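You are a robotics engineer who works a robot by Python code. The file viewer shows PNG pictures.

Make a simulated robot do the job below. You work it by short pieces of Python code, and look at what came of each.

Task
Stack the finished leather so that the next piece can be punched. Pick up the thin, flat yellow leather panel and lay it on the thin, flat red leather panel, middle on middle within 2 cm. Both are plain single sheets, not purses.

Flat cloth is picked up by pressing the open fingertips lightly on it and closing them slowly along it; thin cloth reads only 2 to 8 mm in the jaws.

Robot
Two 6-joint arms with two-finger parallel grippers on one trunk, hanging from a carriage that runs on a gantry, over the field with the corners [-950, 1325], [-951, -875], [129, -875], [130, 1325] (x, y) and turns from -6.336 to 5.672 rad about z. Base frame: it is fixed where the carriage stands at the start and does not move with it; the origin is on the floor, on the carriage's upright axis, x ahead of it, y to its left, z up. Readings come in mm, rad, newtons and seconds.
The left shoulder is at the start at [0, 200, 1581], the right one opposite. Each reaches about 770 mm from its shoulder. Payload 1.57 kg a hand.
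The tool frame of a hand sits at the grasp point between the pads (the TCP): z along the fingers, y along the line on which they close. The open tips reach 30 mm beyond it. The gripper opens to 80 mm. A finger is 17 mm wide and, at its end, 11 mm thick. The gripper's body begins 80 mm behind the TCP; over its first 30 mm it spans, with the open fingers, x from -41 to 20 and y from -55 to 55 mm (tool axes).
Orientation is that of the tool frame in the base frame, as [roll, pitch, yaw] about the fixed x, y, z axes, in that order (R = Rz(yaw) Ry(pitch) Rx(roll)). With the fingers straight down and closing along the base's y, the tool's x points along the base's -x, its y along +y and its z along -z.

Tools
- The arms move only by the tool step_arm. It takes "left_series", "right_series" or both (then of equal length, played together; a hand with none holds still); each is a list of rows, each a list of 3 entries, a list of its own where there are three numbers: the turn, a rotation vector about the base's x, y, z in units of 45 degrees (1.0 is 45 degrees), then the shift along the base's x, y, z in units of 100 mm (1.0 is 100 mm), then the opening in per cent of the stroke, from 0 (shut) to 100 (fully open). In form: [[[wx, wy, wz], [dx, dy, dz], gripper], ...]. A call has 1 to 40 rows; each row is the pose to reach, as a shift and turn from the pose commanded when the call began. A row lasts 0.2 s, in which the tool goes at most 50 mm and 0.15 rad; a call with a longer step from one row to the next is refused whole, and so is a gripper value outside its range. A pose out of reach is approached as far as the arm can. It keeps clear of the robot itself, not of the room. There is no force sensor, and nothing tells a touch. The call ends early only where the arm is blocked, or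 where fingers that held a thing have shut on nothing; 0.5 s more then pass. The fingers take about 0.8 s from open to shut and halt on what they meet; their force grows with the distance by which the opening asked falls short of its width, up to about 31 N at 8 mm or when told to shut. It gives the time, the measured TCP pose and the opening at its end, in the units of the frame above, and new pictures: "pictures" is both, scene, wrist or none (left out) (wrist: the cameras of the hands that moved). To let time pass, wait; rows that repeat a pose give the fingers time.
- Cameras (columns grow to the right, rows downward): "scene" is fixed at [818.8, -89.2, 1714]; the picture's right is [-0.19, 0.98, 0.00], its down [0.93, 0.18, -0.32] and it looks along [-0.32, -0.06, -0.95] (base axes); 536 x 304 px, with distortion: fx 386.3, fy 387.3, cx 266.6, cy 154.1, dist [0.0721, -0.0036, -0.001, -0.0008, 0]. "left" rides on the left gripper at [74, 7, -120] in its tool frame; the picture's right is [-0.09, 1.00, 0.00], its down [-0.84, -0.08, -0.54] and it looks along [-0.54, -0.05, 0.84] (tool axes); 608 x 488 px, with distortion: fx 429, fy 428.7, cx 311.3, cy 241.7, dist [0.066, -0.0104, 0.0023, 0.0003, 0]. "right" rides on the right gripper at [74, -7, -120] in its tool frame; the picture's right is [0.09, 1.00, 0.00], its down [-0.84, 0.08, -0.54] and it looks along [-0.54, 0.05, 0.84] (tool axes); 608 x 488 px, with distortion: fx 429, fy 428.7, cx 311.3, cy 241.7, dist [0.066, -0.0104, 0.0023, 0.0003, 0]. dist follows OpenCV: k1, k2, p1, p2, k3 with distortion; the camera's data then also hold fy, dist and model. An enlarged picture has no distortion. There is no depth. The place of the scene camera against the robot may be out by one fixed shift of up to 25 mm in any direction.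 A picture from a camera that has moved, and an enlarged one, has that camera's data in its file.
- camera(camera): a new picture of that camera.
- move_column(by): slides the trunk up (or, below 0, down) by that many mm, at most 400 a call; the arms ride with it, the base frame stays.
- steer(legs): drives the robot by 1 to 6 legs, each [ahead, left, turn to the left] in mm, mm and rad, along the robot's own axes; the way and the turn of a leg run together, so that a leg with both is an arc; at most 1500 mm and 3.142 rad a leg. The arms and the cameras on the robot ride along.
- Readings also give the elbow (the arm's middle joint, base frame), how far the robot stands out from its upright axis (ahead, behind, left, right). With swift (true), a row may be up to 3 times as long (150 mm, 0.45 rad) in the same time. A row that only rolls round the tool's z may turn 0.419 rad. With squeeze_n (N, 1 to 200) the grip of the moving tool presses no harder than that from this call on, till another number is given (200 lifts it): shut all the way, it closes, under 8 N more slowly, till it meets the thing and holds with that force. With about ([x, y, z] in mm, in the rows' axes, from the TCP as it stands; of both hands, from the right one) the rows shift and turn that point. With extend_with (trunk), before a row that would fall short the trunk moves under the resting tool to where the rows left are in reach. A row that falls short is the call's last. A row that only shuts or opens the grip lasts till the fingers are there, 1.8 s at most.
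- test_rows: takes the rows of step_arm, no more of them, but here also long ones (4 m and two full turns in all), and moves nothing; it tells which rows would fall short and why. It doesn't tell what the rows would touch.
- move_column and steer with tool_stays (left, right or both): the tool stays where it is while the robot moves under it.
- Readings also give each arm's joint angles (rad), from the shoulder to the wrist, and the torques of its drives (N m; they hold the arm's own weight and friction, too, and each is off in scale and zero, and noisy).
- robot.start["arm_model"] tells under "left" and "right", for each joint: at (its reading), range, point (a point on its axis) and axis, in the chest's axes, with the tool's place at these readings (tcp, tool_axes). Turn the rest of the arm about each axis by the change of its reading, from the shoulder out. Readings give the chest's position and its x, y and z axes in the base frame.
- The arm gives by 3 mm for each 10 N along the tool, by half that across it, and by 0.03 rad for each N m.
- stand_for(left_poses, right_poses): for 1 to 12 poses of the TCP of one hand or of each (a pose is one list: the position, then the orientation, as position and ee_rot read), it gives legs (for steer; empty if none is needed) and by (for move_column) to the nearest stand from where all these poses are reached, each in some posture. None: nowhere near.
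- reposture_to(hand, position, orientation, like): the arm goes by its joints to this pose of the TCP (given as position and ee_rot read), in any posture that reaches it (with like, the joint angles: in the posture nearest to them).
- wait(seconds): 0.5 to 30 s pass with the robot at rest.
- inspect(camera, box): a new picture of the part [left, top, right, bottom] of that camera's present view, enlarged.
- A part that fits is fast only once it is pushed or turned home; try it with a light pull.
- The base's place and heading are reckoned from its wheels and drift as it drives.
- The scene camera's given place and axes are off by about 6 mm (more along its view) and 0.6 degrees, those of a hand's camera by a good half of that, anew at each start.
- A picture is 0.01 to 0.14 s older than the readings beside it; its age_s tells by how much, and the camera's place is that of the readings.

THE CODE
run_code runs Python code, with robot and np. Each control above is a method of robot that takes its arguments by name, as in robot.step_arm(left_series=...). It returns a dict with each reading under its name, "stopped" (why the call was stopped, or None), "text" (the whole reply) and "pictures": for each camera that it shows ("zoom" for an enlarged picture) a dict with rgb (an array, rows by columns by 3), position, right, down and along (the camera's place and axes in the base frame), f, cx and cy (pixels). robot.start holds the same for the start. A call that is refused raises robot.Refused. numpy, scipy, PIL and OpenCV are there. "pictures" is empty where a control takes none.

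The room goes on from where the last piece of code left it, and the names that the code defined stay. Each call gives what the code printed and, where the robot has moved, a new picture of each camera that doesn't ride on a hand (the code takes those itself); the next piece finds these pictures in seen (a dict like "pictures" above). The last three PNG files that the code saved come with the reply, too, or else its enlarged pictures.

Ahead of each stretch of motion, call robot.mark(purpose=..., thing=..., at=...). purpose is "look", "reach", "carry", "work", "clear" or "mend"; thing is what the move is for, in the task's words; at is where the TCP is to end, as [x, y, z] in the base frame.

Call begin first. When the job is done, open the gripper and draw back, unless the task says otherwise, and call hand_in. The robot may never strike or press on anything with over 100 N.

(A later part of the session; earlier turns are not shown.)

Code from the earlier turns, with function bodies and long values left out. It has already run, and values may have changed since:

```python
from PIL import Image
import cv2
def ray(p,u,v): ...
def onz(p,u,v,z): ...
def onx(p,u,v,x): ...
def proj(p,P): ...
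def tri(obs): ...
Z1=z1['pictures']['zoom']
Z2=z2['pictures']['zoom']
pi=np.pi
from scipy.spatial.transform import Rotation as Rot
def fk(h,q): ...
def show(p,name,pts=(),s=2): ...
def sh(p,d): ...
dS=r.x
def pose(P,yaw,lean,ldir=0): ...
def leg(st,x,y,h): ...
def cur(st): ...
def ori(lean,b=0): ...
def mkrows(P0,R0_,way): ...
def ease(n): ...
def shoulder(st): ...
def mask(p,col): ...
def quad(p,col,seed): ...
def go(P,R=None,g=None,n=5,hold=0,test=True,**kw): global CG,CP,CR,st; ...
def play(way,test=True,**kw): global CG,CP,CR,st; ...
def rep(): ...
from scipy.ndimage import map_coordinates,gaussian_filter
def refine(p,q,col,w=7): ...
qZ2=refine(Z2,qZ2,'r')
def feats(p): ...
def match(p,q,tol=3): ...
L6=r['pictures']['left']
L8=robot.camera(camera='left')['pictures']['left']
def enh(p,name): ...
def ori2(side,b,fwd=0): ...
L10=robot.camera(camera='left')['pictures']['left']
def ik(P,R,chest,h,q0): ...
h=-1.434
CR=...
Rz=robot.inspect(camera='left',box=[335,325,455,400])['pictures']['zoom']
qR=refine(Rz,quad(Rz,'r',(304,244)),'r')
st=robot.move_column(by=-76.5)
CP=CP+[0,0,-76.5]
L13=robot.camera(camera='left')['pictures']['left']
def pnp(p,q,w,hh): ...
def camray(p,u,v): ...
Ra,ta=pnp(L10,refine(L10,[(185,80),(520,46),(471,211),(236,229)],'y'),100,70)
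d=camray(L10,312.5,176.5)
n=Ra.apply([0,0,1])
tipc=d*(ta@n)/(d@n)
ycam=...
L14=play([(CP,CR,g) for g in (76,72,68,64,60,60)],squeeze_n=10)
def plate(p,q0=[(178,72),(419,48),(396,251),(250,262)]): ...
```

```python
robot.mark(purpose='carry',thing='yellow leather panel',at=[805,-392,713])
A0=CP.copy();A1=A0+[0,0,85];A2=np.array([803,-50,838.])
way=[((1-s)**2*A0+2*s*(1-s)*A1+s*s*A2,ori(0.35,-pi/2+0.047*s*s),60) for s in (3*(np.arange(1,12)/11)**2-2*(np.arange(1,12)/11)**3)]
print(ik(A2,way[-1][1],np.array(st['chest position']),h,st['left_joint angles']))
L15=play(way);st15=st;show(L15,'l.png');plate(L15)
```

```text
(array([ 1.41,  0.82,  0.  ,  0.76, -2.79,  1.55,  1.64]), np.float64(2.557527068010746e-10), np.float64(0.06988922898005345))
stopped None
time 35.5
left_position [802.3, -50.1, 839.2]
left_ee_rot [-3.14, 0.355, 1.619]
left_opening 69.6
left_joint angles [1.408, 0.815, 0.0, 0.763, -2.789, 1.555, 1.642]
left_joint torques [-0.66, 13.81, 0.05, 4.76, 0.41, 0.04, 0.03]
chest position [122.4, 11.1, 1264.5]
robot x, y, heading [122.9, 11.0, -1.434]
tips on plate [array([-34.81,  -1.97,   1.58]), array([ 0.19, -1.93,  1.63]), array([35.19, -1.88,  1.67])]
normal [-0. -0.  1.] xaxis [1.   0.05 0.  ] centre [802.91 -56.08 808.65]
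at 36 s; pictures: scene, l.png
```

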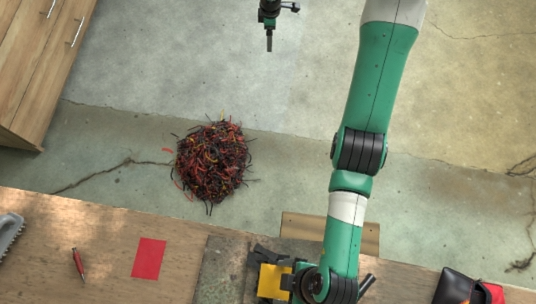

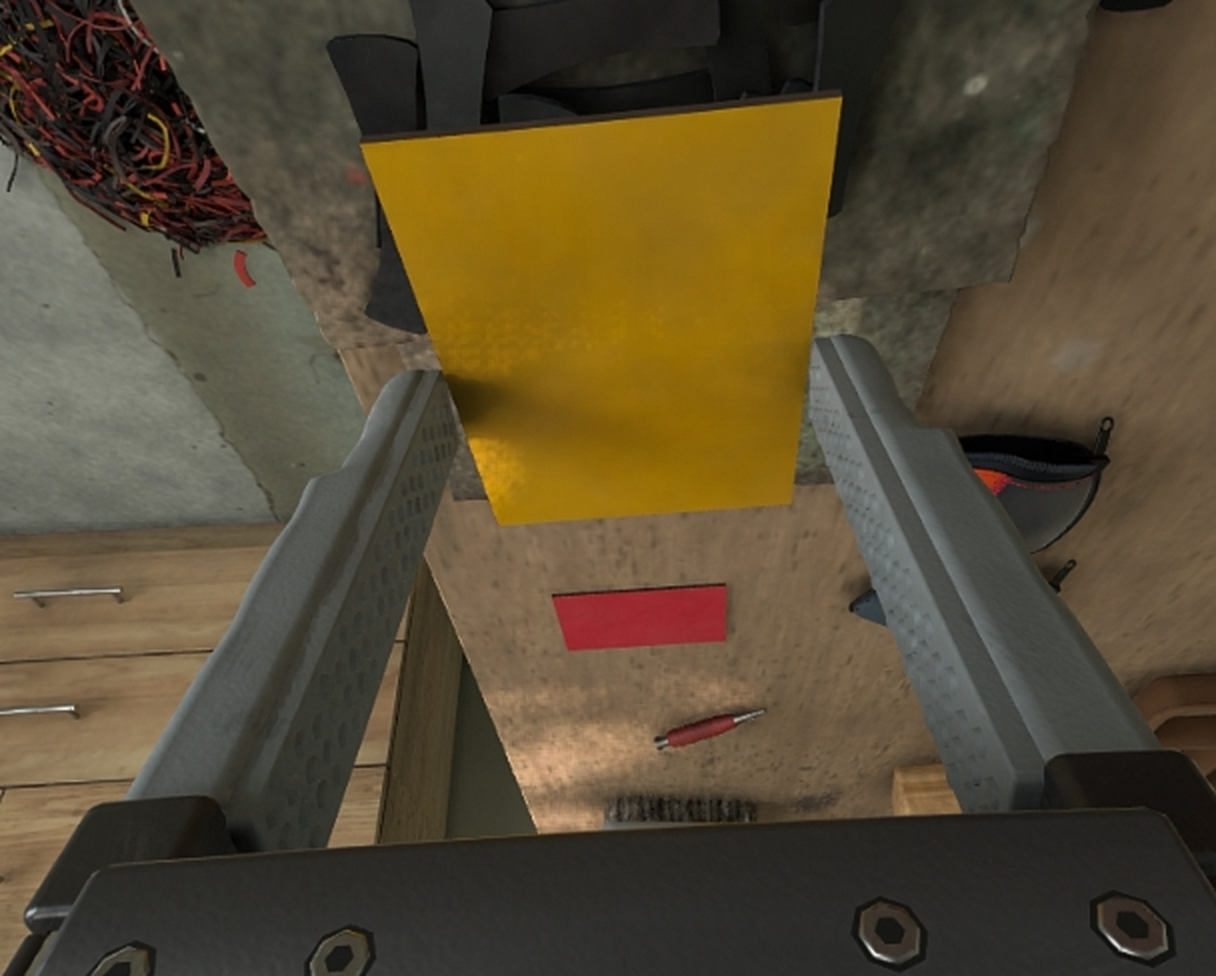

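```python
Rz2=robot.inspect(camera='left',box=[260,270,380,345])['pictures']['zoom']
qR2=refine(Rz2,quad(Rz2,'r',(304,244)),'r')
X=np.array([tri([(Rz2,*qR2[i]),(sh(Z2,dS),*qZ2[j])])[0] for i,j in ((0,1),(1,2),(2,3),(3,0))]);print(X,X.mean(0))
for p,q in ((Rz,qR),(Rz2,qR2)):
    Rb,tb=pnp(p,q,100,70);M=np.array([p['right'],p['down'],p['along']]).T;print(p['position']+M@tb,M@Rb.apply([0,0,-1]))
assert np.linalg.norm(X.mean(0)-[805,-397,683])<8
lg=leg(st,124,11-342,-1.434);print(lg)
st=robot.steer(legs=[lg]);rep()
L16=robot.camera(camera='left')['pictures']['left'];st16=st;show(L16,'l.png');plate(L16)
S16=robot.inspect(camera='scene',box=[70,210,200,304])['pictures']['zoom'];show(S16,'z2.png')
```

```text
[[ 754.13 -364.67  682.43]
 [ 853.3  -359.66  683.17]
 [ 856.67 -429.48  682.45]
 [ 757.44 -434.38  681.83]] [ 805.38 -397.05  682.47]
[ 804.93 -402.61  679.98] [-0. -0.  1.]
[ 805.47 -401.79  679.95] [-0.   -0.01  1.  ]
[338.95503092078536, -45.54884206529803, 0.0]
stopped None
time 38.1
left_position [804.2, -396.2, 837.5]
left_ee_rot [-3.14, 0.355, 1.618]
left_opening 69.6
left_joint angles [1.408, 0.819, 0.0, 0.757, -2.787, 1.552, 1.641]
left_joint torques [-0.51, 14.08, 0.05, 4.57, 0.33, -0.04, 0.01]
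chest position [124.2, -332.2, 1264.0]
robot x, y, heading [124.2, -335.8, -1.432]
tips on plate [array([-34.82,  -2.15,   1.41]), array([ 0.19, -2.11,  1.44]), array([35.19, -2.06,  1.47])]
normal [-0.  0.  1.] xaxis [1.   0.04 0.  ] centre [ 806.42 -404.16  809.46]
at 38 s; pictures: scene, l.png, z2.png
```

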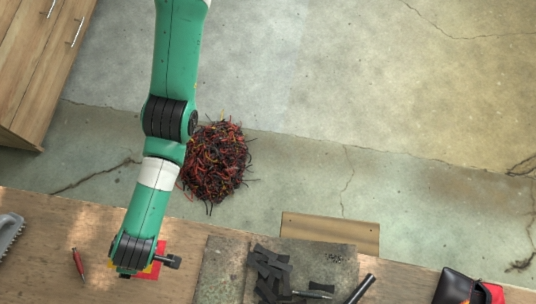

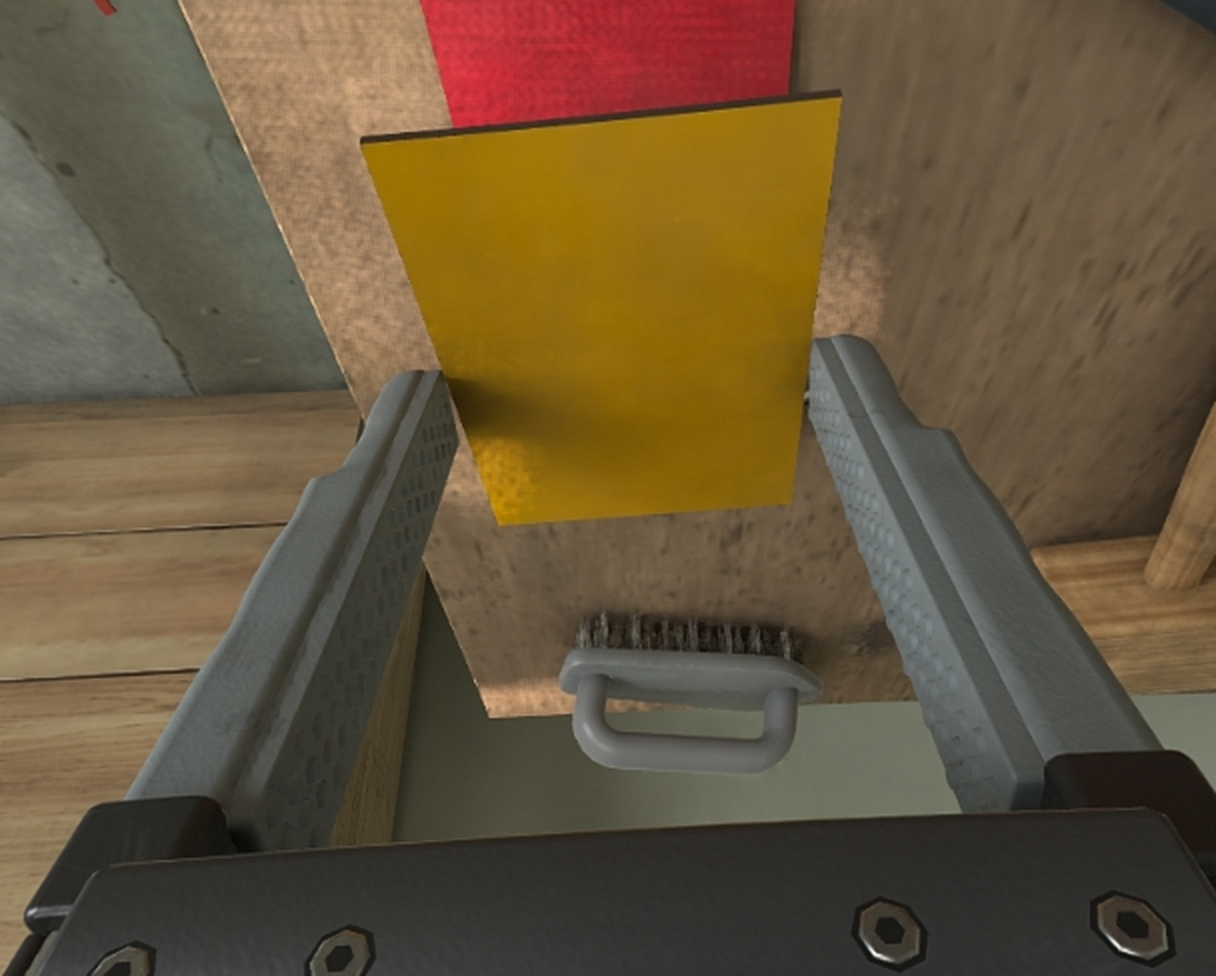

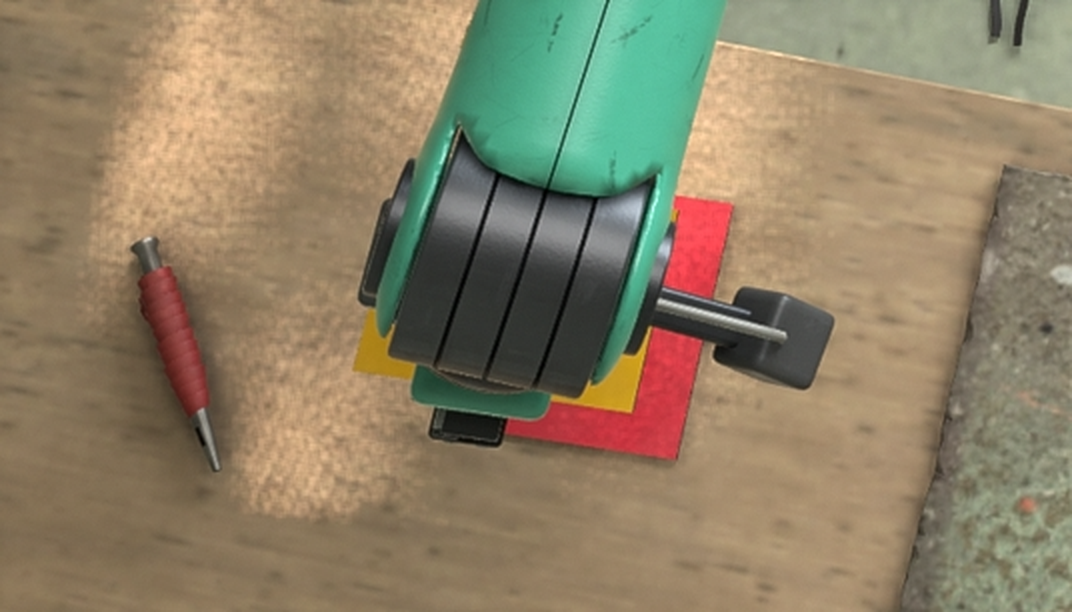

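```python
E=robot.inspect(camera='left',box=[170,0,430,120])['pictures']['zoom'];show(E,'z1.png',s=1)
def edges(p,rows_):
    I=p['rgb'].astype(float);G=gaussian_filter((I[...,0]-I[...,1])/(I[...,0]+I[...,1]+1),0.7);out=[]
    for v in rows_:
        g=G[v];k=np.where(g>0.5)[0];k=k[(k>40)&(k<570)];o=[]
        for e,s in ((k.min(),-1),(k.max(),1)):
            G2=gaussian_filter(I[...,0]-I[...,1],0.7)[v];xs=np.arange(e-6,e+6,.05);val=map_coordinates(G2,[xs],order=3);o.append(xs[np.argmin(s*np.gradient(val))])
        out.append((v,*o))
    return out
for p,rows_ in ((L16,range(12,44,2)),(E,None)):
    if rows_ is None:
        m=mask(p,'r');ok=np.where(m.sum(1)>0.88*m.sum(1).max())[0];rows_=range(ok.min()+3,ok.max()-12,4)
    ed=edges(p,rows_)
    for z in (680,683,686):
        W=np.array([(onz(p,a,v,z),onz(p,b,v,z)) for v,a,b in ed]);dirx=np.array([np.cos(.047),np.sin(.047),0])
        print(z,np.median((W[:,1]-W[:,0])@dirx),W.mean((0,1)),p['position'])
s=sh(S16,dS)
Yc=(onz(s,353/2,371/2,808.5)+onz(s,679/2,210/2,808.5))/2
print('yellow',Yc,np.linalg.norm(onz(s,353/2,371/2,808.5)-onz(s,679/2,210/2,808.5)),'red',np.mean([onz(sh(Z2,dS),*c,682) for c in qZ2],0))
plate(robot.camera(camera='left')['pictures']['left'])
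```

```text
680 101.00262676677505 [ 807.09 -410.06  680.  ] [ 807.  -285.3  927.2]
683 99.77686673319766 [ 807.09 -408.55  683.  ] [ 807.  -285.3  927.2]
686 98.55110669962028 [ 807.09 -407.03  686.  ] [ 807.  -285.3  927.2]
680 101.08516391538674 [ 807.01 -405.31  680.  ] [ 807.  -285.3  927.2]
683 99.85840221738452 [ 807.01 -403.85  683.  ] [ 807.  -285.3  927.2]
686 98.63164051938219 [ 807.01 -402.4   686.  ] [ 807.  -285.3  927.2]
yellow [ 805.04 -396.67  808.5 ] 121.9166656443644 red [ 805.36 -397.16  682.  ]
tips on plate [array([-34.82,  -2.15,   1.41]), array([ 0.18, -2.11,  1.44]), array([35.18, -2.07,  1.46])]
normal [-0.  0.  1.] xaxis [1.   0.04 0.  ] centre [ 806.42 -404.17  809.46]
at 38 s; pictures: z1.png
```

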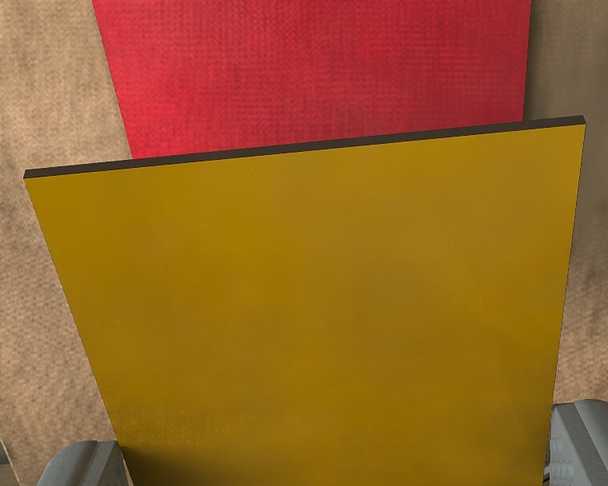

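```python
robot.mark(purpose='carry',thing='yellow leather panel',at=[804,-396,713])
st=robot.move_column(by=-124.2);rep()
L17=robot.camera(camera='left')['pictures']['left'];st17=st;show(L17,'l.png');plate(L17)
S17=robot.inspect(camera='scene',box=[70,210,200,304])['pictures']['zoom'];show(S17,'z2.png')
```

```text
stopped None
time 40.2
left_position [802.6, -396.8, 714.6]
left_ee_rot [-3.14, 0.355, 1.619]
left_opening 69.6
left_joint angles [1.408, 0.817, 0.0, 0.761, -2.787, 1.553, 1.642]
left_joint torques [-0.4, 14.77, 0.01, 4.31, 0.41, -0.09, -0.05]
chest position [123.9, -333.5, 1140.9]
robot x, y, heading [124.2, -336.3, -1.432]
tips on plate [array([-34.83,  -2.06,   1.5 ]), array([ 0.17, -2.  ,  1.55]), array([35.17, -1.95,  1.6 ])]
normal [-0.  0.  1.] xaxis [1.   0.04 0.  ] centre [ 805.06 -403.01  686.04]
at 40 s; pictures: scene, l.png, z2.png
```

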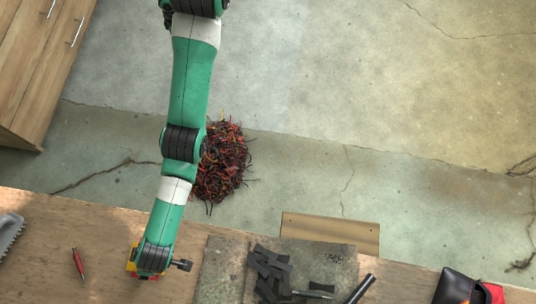

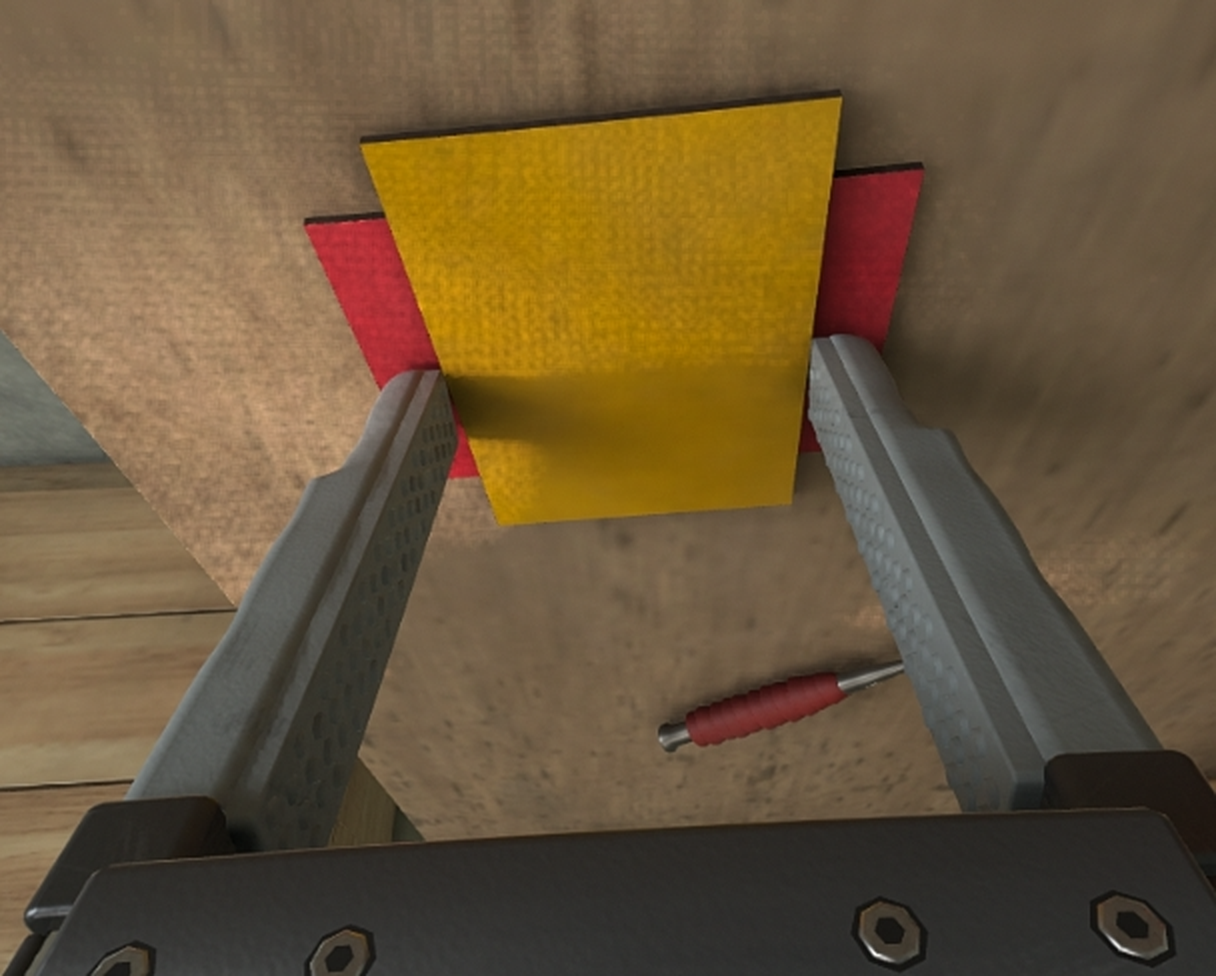

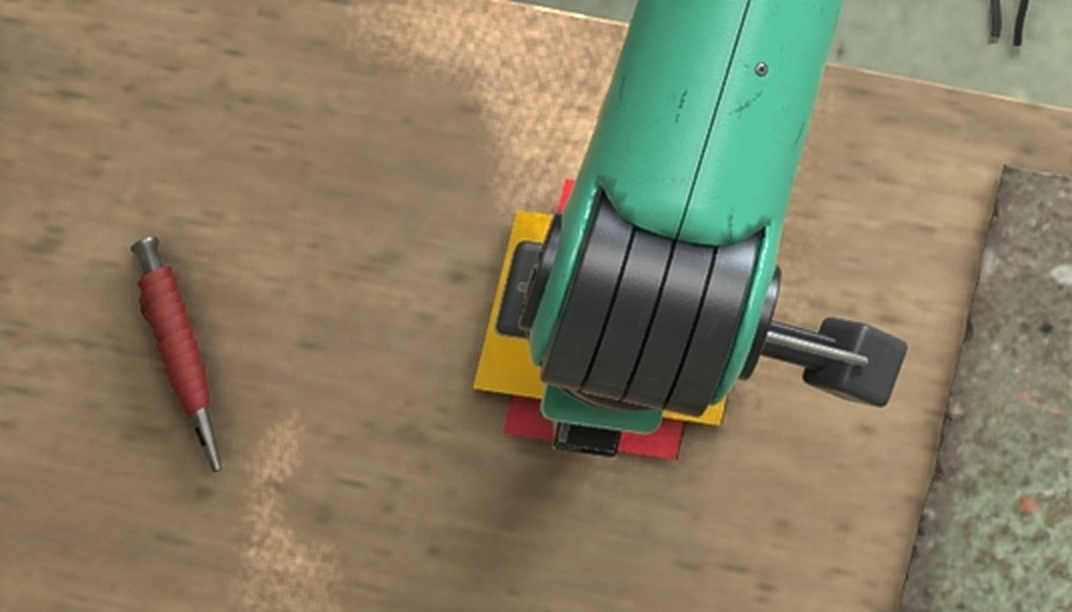

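```python
a,b=onz(L17,305/2-.25,225/2-.25,682.6),onz(L17,924/2-.25,168/2-.25,682.6)
zr=L17['position'][2]-(L17['position'][2]-682.6)*100/np.linalg.norm(a-b);gap=686.04-2-zr;print('gap',gap)
assert -0.5<gap<4
CP=np.array(st['left_position'],float)
A0=CP+[0,0,-max(0,gap-0.6)];A1=A0+[0,0,90];A2=A0+[-120,30,115]
robot.mark(purpose='clear',thing='yellow leather panel',at=[float(round(x)) for x in A2])
way=[(A0,CR,60),(A0,CR,74),(A0,CR,80),(A0,CR,80)]+[((1-s)**2*A0+2*s*(1-s)*A1+s*s*A2,CR,80) for s in (3*(np.arange(1,10)/9)**2-2*(np.arange(1,10)/9)**3)]
L18=play(way)
S18=robot.inspect(camera='scene',box=[90,210,220,304])['pictures']['zoom'];show(S18,'z2.png')
S19=robot.inspect(camera='scene',box=[260,200,400,304])['pictures']['zoom']
Image.fromarray(np.hstack([Z1['rgb'],S19['rgb']])).save('z1.png')
```

```text
gap 1.509820859565366
Traceback (most recent call last):
  File "code35", line 8, in <module>
    L18=play(way)
  File "code12", line 12, in play
    t=robot.test_rows(left_series=rows)['text'];assert 'every row' in t,t
                                                       ^^^^^^^^^^^^^^^^
AssertionError: left hand would fall short: row 10, 11, 12, 13 (row 10: joint 5 at its end (1 is at the shoulder); short by 31.0 mm and 0.0 rad; the last pose is in reach with the trunk moved by 100.0 mm; with extend_with the robot looks for a place from which the rows are in reach)
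at 40 s; pictures: scene
```

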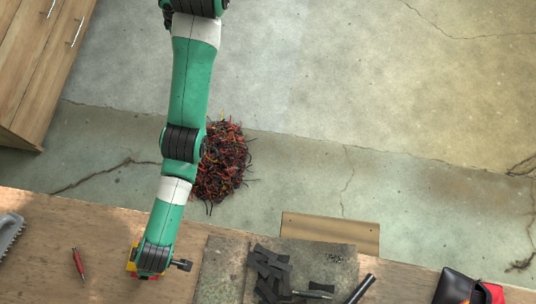

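```python
A1=A0+[0,0,80];A2=A0+[-100,20,100]
robot.mark(purpose='clear',thing='yellow leather panel',at=[float(round(x)) for x in A2])
way=[(A0,CR,60),(A0,CR,74),(A0,CR,80),(A0,CR,80)]+[((1-s)**2*A0+2*s*(1-s)*A1+s*s*A2,Rot.from_rotvec([0,-0.3*s*s,0])*CR,80) for s in (3*(np.arange(1,10)/9)**2-2*(np.arange(1,10)/9)**3)]
L18=play(way)
S18=robot.inspect(camera='scene',box=[90,210,220,304])['pictures']['zoom'];show(S18,'z2.png')
S19=robot.inspect(camera='scene',box=[260,200,400,304])['pictures']['zoom']
Image.fromarray(np.hstack([Z1['rgb'],S19['rgb']])).save('z1.png');show(L18,'l.png',s=1)
```

```text
Traceback (most recent call last):
  File "code36", line 4, in <module>
    L18=play(way)
  File "code12", line 12, in play
    t=robot.test_rows(left_series=rows)['text'];assert 'every row' in t,t
                                                       ^^^^^^^^^^^^^^^^
AssertionError: left hand would fall short: row 11, 12, 13 (row 11: joint 5 at its end (1 is at the shoulder); short by 9.0 mm and 0.017 rad; the last pose is in reach with the trunk moved by 50.0 mm; with extend_with the robot looks for a place from which the rows are in reach)
at 40 s; pictures: scene
```

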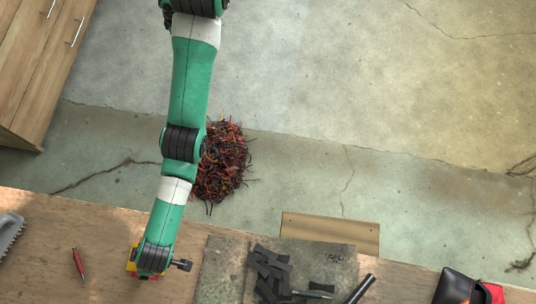

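```python
ok=False
for d,fw in (([-100,20,90],0.45),([-90,20,80],0.4),([-80,20,70],0.35),([-50,20,70],0.3)):
    A2=A0+d;A1=A0+[0,0,d[2]*0.8]
    way=[(A0,CR,60),(A0,CR,74),(A0,CR,80),(A0,CR,80)]+[((1-s)**2*A0+2*s*(1-s)*A1+s*s*A2,Rot.from_rotvec([0,-fw*s*s,0])*CR,80) for s in (3*(np.arange(1,10)/9)**2-2*(np.arange(1,10)/9)**3)]
    t=robot.test_rows(left_series=mkrows(CP,CR,way))['text'];r=ik(A2,way[-1][1],np.array(st['chest position']),h,st['left_joint angles']);print(d,fw,t,r)
    if 'every row' in t and r[2]>0.02: ok=True;break
assert ok
robot.mark(purpose='clear',thing='yellow leather panel',at=[float(round(x)) for x in A2])
L18=play(way)
S18=robot.inspect(camera='scene',box=[90,210,220,304])['pictures']['zoom'];show(S18,'z2.png')
S19=robot.inspect(camera='scene',box=[260,200,400,304])['pictures']['zoom']
Image.fromarray(np.hstack([Z1['rgb'],S19['rgb']])).save('z1.png');show(L18,'l.png',s=1)
```

```text
[-100, 20, 90] 0.45 every row is in reach (array([ 1.46,  0.21,  0.  ,  2.14, -2.76,  1.87,  1.71]), np.float64(2.2309710403653107e-11), np.float64(0.098128660016922))
stopped None
time 43.4
left_position [704.8, -375.5, 803.1]
left_ee_rot [2.667, 0.342, 1.452]
left_opening 79.9
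left_joint angles [1.463, 0.211, 0.0, 2.133, -2.754, 1.868, 1.71]
left_joint torques [-0.54, 7.78, 0.13, 3.87, 0.26, -0.52, -0.05]
chest position [123.9, -333.3, 1140.9]
robot x, y, heading [124.2, -336.3, -1.432]
at 43 s; pictures: scene, z2.png, z1.png, l.png
```

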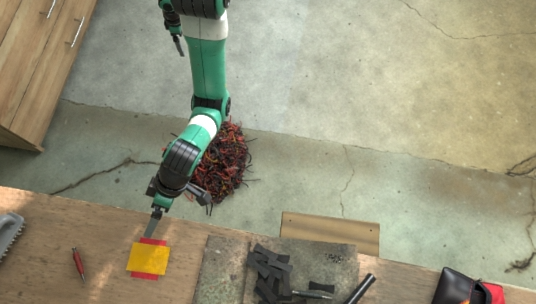

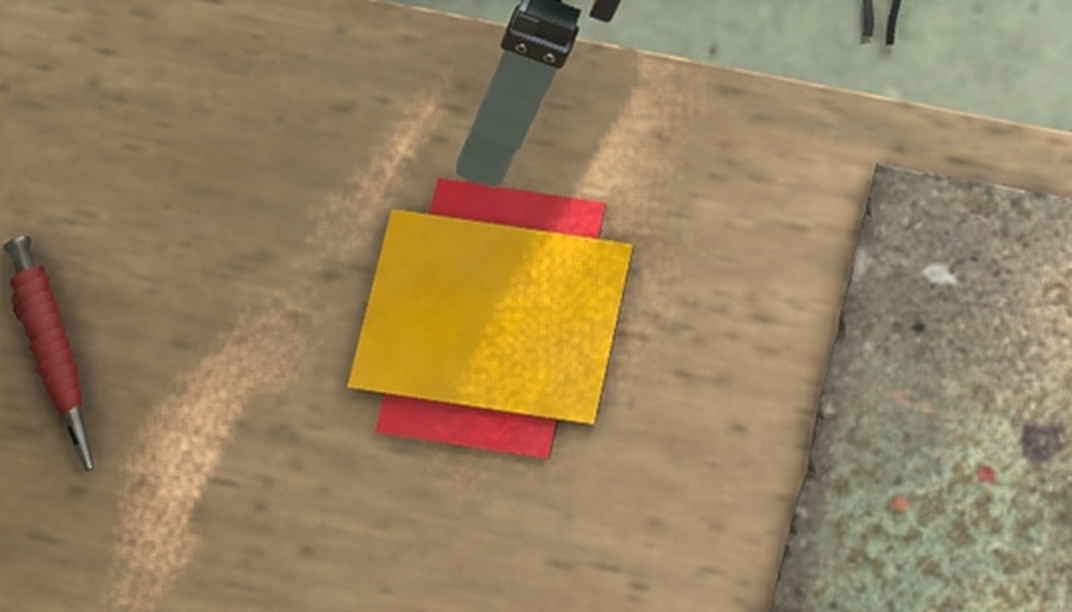

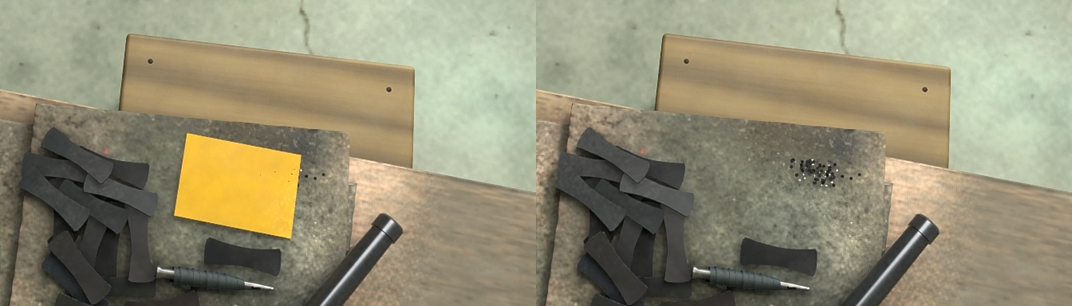

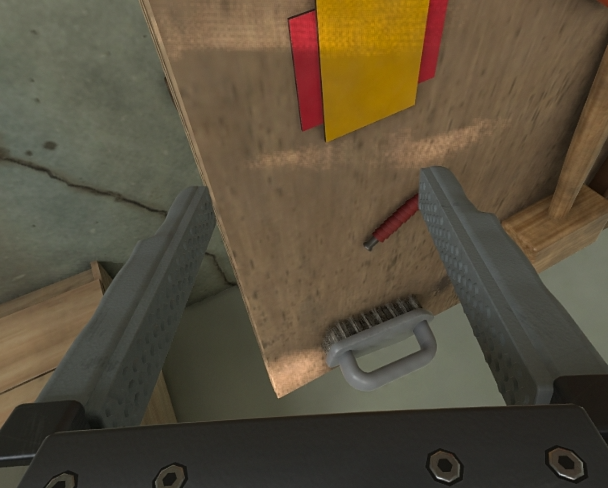

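```python
F=sh(robot.inspect(camera='scene',box=[90,210,220,304])['pictures']['zoom'],dS)
qy=refine(F,np.array([(391,210),(633,243),(594,424),(347,387)])/2,'y',w=4)
Y=np.array([onz(F,*c,684.5) for c in qy]);Rr=np.array([onz(F,u/2-.25,v/2-.25,682.5) for u,v in [(437,179),(606,202),(549,458),(375,432)]])
R_0=np.mean([onz(sh(Z2,dS),*c,682.5) for c in qZ2],0)
print(Y.mean(0),Rr.mean(0),'offset',np.linalg.norm((Y.mean(0)-Rr.mean(0))[:2]),'red moved',np.linalg.norm(Rr.mean(0)-R_0),np.linalg.norm(Y-np.roll(Y,1,0),axis=1))
```

```text
[ 805.2  -396.69  684.5 ] [ 805.44 -396.76  682.5 ] offset 0.25245754441475227 red moved 0.259380346634851 [69.7  99.46 69.58 99.6 ]
at 43 s; pictures: 299_zoom.png
```

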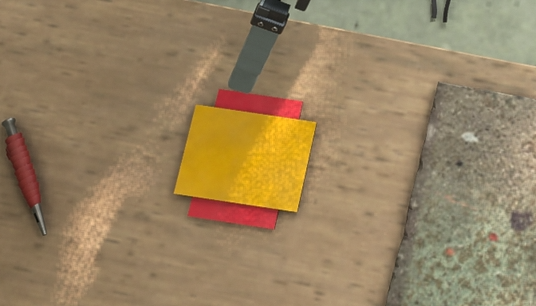

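Request:
hand_in()

```text
Handed in.
```

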